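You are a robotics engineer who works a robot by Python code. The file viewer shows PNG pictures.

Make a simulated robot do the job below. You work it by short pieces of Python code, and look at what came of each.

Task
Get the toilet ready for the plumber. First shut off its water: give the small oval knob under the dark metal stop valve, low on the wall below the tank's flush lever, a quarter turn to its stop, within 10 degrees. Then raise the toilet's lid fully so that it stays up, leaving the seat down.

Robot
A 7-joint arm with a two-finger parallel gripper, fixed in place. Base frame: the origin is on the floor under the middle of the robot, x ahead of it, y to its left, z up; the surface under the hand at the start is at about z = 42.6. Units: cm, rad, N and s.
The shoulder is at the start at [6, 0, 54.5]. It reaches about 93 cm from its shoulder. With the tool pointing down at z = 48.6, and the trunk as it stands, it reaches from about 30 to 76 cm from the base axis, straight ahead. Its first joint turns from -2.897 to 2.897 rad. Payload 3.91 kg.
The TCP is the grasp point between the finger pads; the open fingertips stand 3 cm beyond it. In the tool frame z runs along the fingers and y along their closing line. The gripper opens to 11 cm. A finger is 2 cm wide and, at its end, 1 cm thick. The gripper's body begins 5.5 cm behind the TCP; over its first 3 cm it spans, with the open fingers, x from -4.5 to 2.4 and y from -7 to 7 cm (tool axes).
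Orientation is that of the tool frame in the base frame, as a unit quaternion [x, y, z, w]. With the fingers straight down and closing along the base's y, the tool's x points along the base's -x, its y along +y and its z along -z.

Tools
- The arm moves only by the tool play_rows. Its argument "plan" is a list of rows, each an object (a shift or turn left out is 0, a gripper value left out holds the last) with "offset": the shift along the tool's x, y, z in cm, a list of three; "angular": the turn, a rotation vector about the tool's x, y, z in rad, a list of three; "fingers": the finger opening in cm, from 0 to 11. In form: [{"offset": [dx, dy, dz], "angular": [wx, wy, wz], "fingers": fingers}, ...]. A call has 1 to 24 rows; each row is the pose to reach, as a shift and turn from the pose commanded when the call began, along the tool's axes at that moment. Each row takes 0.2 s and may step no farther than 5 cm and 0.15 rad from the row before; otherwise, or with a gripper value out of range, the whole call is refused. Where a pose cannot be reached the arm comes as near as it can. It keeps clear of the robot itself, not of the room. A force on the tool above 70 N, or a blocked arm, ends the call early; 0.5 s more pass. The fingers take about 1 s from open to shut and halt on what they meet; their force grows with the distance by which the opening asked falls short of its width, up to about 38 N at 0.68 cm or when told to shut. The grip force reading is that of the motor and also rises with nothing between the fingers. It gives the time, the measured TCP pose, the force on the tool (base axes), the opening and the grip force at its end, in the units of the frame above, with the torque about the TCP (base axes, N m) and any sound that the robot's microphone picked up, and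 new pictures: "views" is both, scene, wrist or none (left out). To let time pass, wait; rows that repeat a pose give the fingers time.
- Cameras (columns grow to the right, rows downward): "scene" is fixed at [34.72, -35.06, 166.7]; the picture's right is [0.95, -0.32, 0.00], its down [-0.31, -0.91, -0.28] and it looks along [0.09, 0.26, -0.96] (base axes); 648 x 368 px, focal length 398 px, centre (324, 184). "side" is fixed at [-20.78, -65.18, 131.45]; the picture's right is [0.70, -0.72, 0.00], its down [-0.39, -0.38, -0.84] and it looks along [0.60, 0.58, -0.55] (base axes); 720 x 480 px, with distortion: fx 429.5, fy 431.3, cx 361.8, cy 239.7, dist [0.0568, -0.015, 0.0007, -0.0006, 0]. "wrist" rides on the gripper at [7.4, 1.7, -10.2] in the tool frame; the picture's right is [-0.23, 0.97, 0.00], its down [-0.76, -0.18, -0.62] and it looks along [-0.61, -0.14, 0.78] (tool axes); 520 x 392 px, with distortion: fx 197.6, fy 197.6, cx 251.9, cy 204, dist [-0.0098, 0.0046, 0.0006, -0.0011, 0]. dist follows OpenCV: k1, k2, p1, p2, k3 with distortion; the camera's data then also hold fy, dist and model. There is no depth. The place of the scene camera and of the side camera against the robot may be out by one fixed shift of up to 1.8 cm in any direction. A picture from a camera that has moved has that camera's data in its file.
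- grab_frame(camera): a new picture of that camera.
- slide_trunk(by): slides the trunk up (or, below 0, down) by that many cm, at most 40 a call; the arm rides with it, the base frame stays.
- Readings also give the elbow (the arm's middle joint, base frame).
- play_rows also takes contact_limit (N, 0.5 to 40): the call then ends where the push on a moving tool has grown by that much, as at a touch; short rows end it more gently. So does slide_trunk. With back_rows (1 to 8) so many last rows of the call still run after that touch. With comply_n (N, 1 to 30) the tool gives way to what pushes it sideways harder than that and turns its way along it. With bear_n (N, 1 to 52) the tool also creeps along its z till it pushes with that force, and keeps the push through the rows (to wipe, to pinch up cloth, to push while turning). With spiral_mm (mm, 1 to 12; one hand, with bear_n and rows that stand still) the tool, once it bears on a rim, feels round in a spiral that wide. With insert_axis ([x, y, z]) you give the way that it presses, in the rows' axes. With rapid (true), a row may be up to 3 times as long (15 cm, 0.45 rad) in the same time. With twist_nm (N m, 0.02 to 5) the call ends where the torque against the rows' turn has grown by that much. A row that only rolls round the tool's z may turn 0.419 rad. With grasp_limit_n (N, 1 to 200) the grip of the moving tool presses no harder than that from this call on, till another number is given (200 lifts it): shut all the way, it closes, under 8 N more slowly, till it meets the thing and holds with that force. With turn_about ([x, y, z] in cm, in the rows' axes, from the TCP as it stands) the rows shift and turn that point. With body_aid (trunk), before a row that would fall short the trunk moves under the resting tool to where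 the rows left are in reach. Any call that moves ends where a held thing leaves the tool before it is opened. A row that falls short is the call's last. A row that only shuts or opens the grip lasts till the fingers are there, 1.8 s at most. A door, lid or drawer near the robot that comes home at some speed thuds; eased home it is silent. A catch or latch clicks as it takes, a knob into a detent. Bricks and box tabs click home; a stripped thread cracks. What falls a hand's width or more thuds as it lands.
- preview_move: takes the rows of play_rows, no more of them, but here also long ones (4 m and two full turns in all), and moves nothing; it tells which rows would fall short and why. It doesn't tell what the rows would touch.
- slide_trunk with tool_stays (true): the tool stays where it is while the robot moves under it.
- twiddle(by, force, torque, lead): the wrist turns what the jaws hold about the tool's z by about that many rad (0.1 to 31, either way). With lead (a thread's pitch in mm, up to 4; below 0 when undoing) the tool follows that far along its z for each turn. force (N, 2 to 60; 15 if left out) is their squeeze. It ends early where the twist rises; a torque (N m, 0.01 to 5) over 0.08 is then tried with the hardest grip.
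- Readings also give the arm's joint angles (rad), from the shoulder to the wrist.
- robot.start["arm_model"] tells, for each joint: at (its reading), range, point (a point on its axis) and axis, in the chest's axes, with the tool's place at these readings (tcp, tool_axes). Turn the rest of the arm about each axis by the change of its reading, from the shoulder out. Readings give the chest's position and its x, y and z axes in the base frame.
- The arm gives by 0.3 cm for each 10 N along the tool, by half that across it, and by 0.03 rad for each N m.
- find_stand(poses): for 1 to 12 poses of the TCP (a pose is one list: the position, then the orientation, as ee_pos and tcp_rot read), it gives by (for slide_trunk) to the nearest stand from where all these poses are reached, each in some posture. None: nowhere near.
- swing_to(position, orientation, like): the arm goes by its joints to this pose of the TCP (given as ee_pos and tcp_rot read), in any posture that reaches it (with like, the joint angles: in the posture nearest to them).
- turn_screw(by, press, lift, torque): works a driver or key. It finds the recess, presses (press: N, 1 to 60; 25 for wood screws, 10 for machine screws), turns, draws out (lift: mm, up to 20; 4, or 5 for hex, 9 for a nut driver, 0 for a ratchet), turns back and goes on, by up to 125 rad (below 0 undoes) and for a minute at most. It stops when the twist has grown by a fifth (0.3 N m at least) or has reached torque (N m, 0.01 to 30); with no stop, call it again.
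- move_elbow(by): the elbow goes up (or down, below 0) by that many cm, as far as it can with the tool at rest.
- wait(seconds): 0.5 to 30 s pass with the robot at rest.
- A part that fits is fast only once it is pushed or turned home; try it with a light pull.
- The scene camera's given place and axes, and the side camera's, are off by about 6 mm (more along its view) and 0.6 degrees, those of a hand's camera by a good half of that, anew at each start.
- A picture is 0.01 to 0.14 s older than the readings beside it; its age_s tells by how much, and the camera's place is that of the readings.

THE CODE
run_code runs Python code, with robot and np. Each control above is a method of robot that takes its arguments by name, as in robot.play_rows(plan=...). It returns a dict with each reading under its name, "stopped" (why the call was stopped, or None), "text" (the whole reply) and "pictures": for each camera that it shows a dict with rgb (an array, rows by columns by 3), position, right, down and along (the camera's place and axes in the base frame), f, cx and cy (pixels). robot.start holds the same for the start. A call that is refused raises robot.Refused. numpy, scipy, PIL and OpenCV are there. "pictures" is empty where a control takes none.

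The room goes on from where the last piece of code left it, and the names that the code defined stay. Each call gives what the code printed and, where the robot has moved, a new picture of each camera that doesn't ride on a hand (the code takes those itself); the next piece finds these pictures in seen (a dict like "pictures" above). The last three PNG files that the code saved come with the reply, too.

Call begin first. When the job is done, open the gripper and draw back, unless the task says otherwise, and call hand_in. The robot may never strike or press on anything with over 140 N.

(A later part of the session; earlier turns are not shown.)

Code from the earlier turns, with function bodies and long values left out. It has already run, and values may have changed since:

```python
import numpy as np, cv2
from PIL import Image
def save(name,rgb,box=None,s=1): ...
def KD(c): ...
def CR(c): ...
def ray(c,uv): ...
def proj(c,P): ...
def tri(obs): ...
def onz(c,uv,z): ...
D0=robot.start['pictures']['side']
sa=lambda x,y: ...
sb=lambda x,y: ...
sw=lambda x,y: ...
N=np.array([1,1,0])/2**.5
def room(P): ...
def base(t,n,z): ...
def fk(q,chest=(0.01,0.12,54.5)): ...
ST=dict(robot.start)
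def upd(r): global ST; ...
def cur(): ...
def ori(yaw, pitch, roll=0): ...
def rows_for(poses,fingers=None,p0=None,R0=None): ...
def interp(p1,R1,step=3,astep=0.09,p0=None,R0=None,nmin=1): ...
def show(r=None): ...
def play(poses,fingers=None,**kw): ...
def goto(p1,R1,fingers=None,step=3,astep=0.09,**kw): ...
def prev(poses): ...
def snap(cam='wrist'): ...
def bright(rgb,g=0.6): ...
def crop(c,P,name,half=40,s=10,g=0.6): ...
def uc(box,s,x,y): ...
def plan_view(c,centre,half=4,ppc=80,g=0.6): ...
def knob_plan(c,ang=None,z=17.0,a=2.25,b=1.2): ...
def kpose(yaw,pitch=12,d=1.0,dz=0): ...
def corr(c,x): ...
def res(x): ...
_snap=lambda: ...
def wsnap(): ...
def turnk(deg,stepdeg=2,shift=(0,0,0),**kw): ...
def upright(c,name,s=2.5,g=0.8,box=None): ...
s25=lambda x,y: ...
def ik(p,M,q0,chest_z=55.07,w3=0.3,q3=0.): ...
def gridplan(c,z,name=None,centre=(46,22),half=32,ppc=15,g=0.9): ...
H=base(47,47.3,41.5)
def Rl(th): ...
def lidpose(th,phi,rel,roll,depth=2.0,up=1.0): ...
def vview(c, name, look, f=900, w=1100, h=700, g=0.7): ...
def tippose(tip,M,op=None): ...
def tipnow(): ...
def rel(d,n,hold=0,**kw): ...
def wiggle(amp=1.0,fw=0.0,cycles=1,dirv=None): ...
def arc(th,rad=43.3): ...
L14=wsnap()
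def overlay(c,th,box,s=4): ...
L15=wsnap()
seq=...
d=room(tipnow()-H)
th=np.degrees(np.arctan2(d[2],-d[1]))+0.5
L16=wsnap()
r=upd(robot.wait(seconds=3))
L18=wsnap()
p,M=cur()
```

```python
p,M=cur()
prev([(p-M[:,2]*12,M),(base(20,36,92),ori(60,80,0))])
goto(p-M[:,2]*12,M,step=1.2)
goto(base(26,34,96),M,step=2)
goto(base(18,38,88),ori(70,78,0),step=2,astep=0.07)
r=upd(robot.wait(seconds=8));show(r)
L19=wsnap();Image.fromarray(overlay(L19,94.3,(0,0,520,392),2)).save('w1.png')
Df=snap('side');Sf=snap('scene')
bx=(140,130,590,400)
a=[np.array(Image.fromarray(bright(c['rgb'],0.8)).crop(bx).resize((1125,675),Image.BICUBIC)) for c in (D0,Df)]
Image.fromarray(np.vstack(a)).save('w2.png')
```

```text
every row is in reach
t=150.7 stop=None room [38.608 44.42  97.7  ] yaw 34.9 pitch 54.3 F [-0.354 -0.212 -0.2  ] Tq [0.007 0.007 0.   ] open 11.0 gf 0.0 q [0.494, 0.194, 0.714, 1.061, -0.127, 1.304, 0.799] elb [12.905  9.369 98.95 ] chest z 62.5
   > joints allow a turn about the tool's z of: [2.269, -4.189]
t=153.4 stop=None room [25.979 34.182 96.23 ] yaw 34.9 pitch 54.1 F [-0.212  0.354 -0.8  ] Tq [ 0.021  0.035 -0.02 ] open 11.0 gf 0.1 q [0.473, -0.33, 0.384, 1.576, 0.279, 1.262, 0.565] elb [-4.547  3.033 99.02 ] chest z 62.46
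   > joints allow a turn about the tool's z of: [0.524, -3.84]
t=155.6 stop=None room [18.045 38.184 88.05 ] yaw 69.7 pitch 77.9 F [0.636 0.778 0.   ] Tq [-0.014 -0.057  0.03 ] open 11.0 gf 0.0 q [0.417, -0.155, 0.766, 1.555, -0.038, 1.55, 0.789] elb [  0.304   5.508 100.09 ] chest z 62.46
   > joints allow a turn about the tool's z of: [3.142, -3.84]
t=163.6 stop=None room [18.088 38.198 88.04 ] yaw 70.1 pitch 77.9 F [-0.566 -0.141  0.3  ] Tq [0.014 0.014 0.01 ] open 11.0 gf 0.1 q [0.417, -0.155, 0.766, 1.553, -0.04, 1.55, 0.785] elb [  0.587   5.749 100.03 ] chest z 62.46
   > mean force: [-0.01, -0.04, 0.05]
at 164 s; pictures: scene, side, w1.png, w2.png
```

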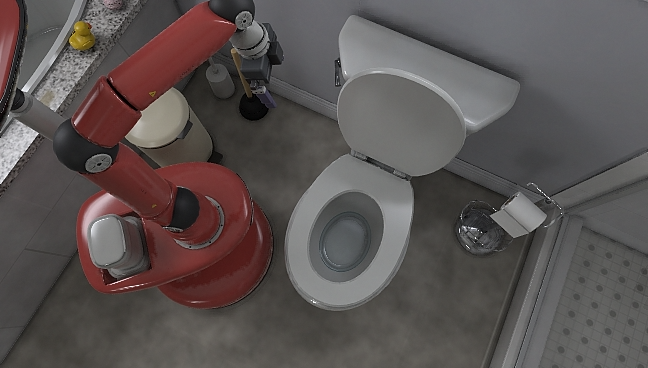

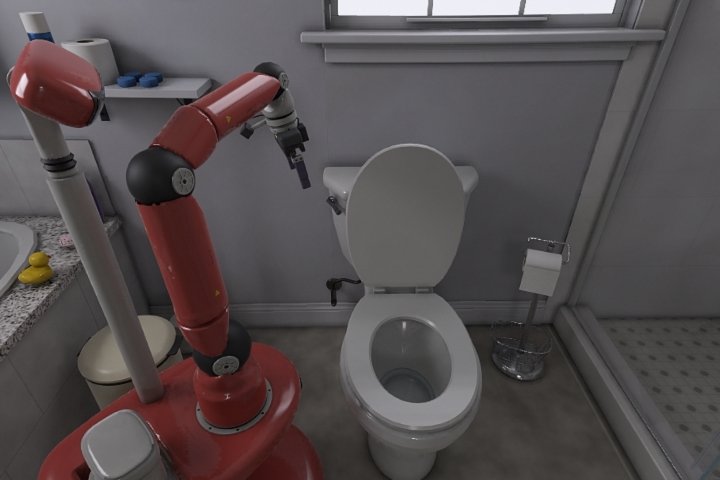

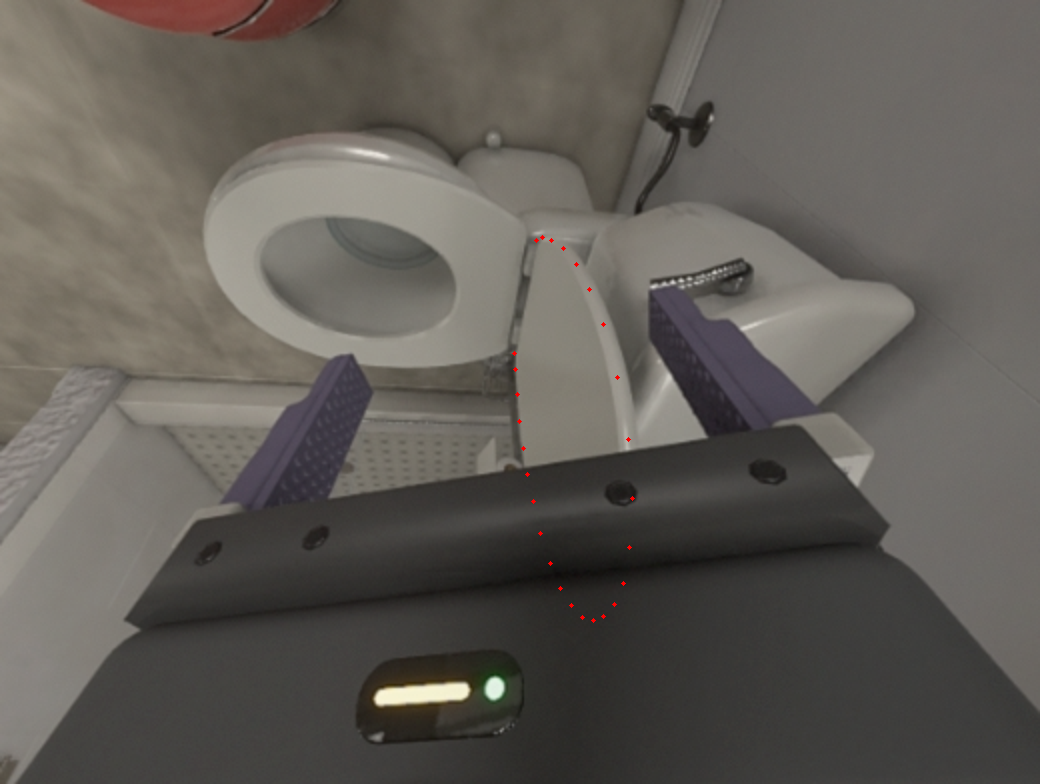

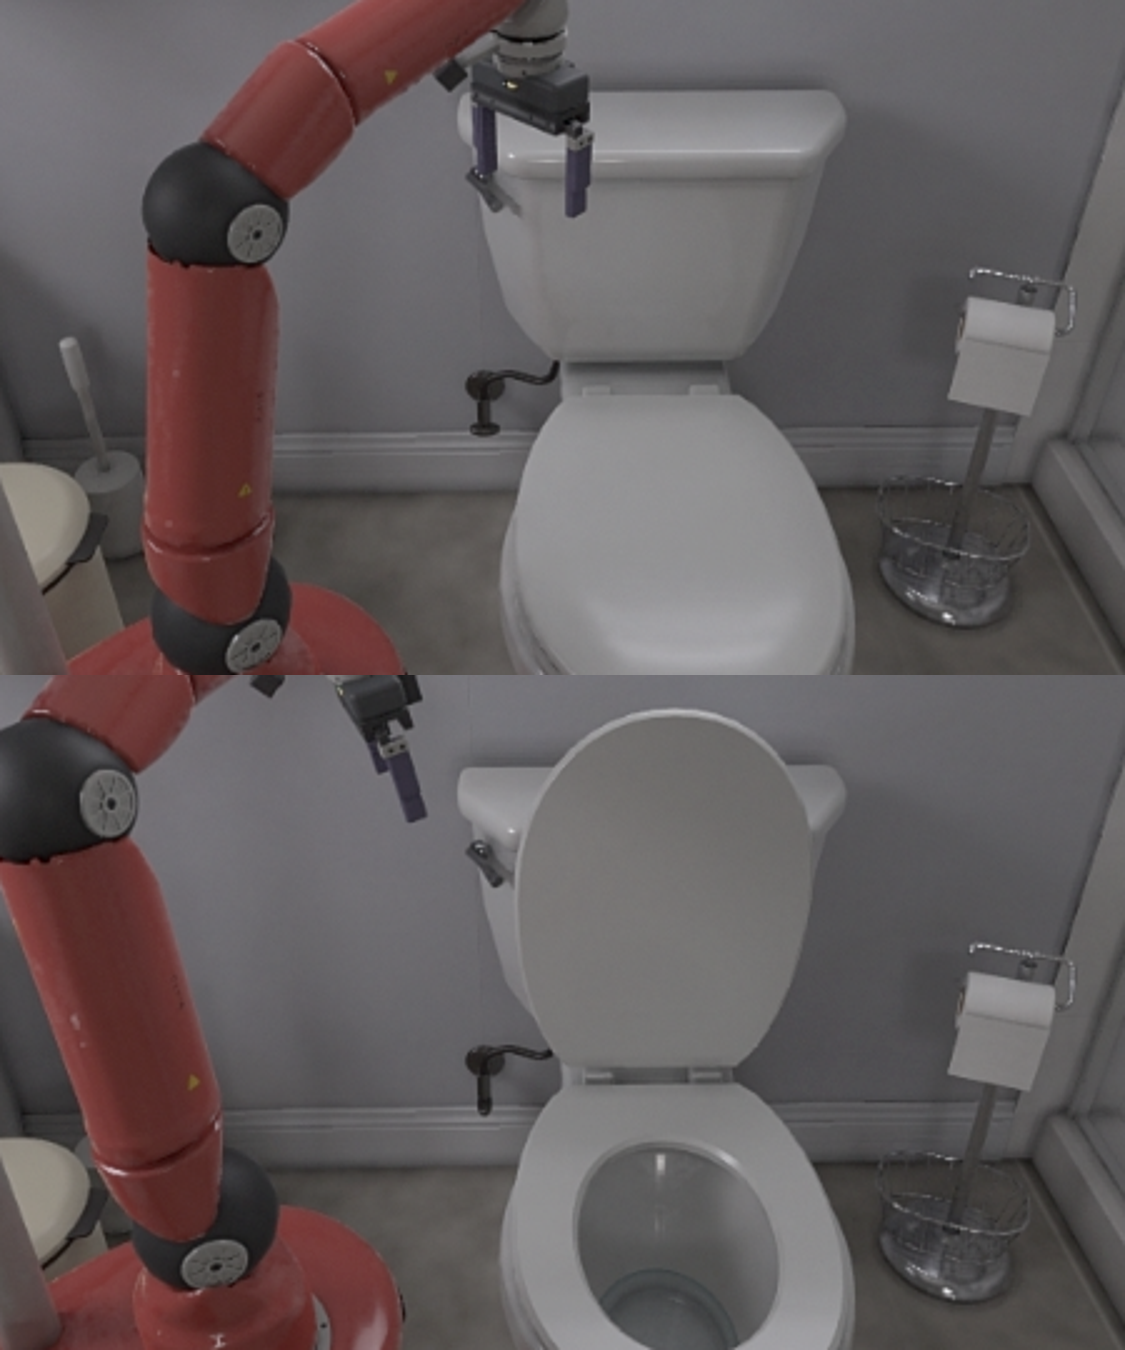

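Request:
hand_in()

```text
Handed in.
```

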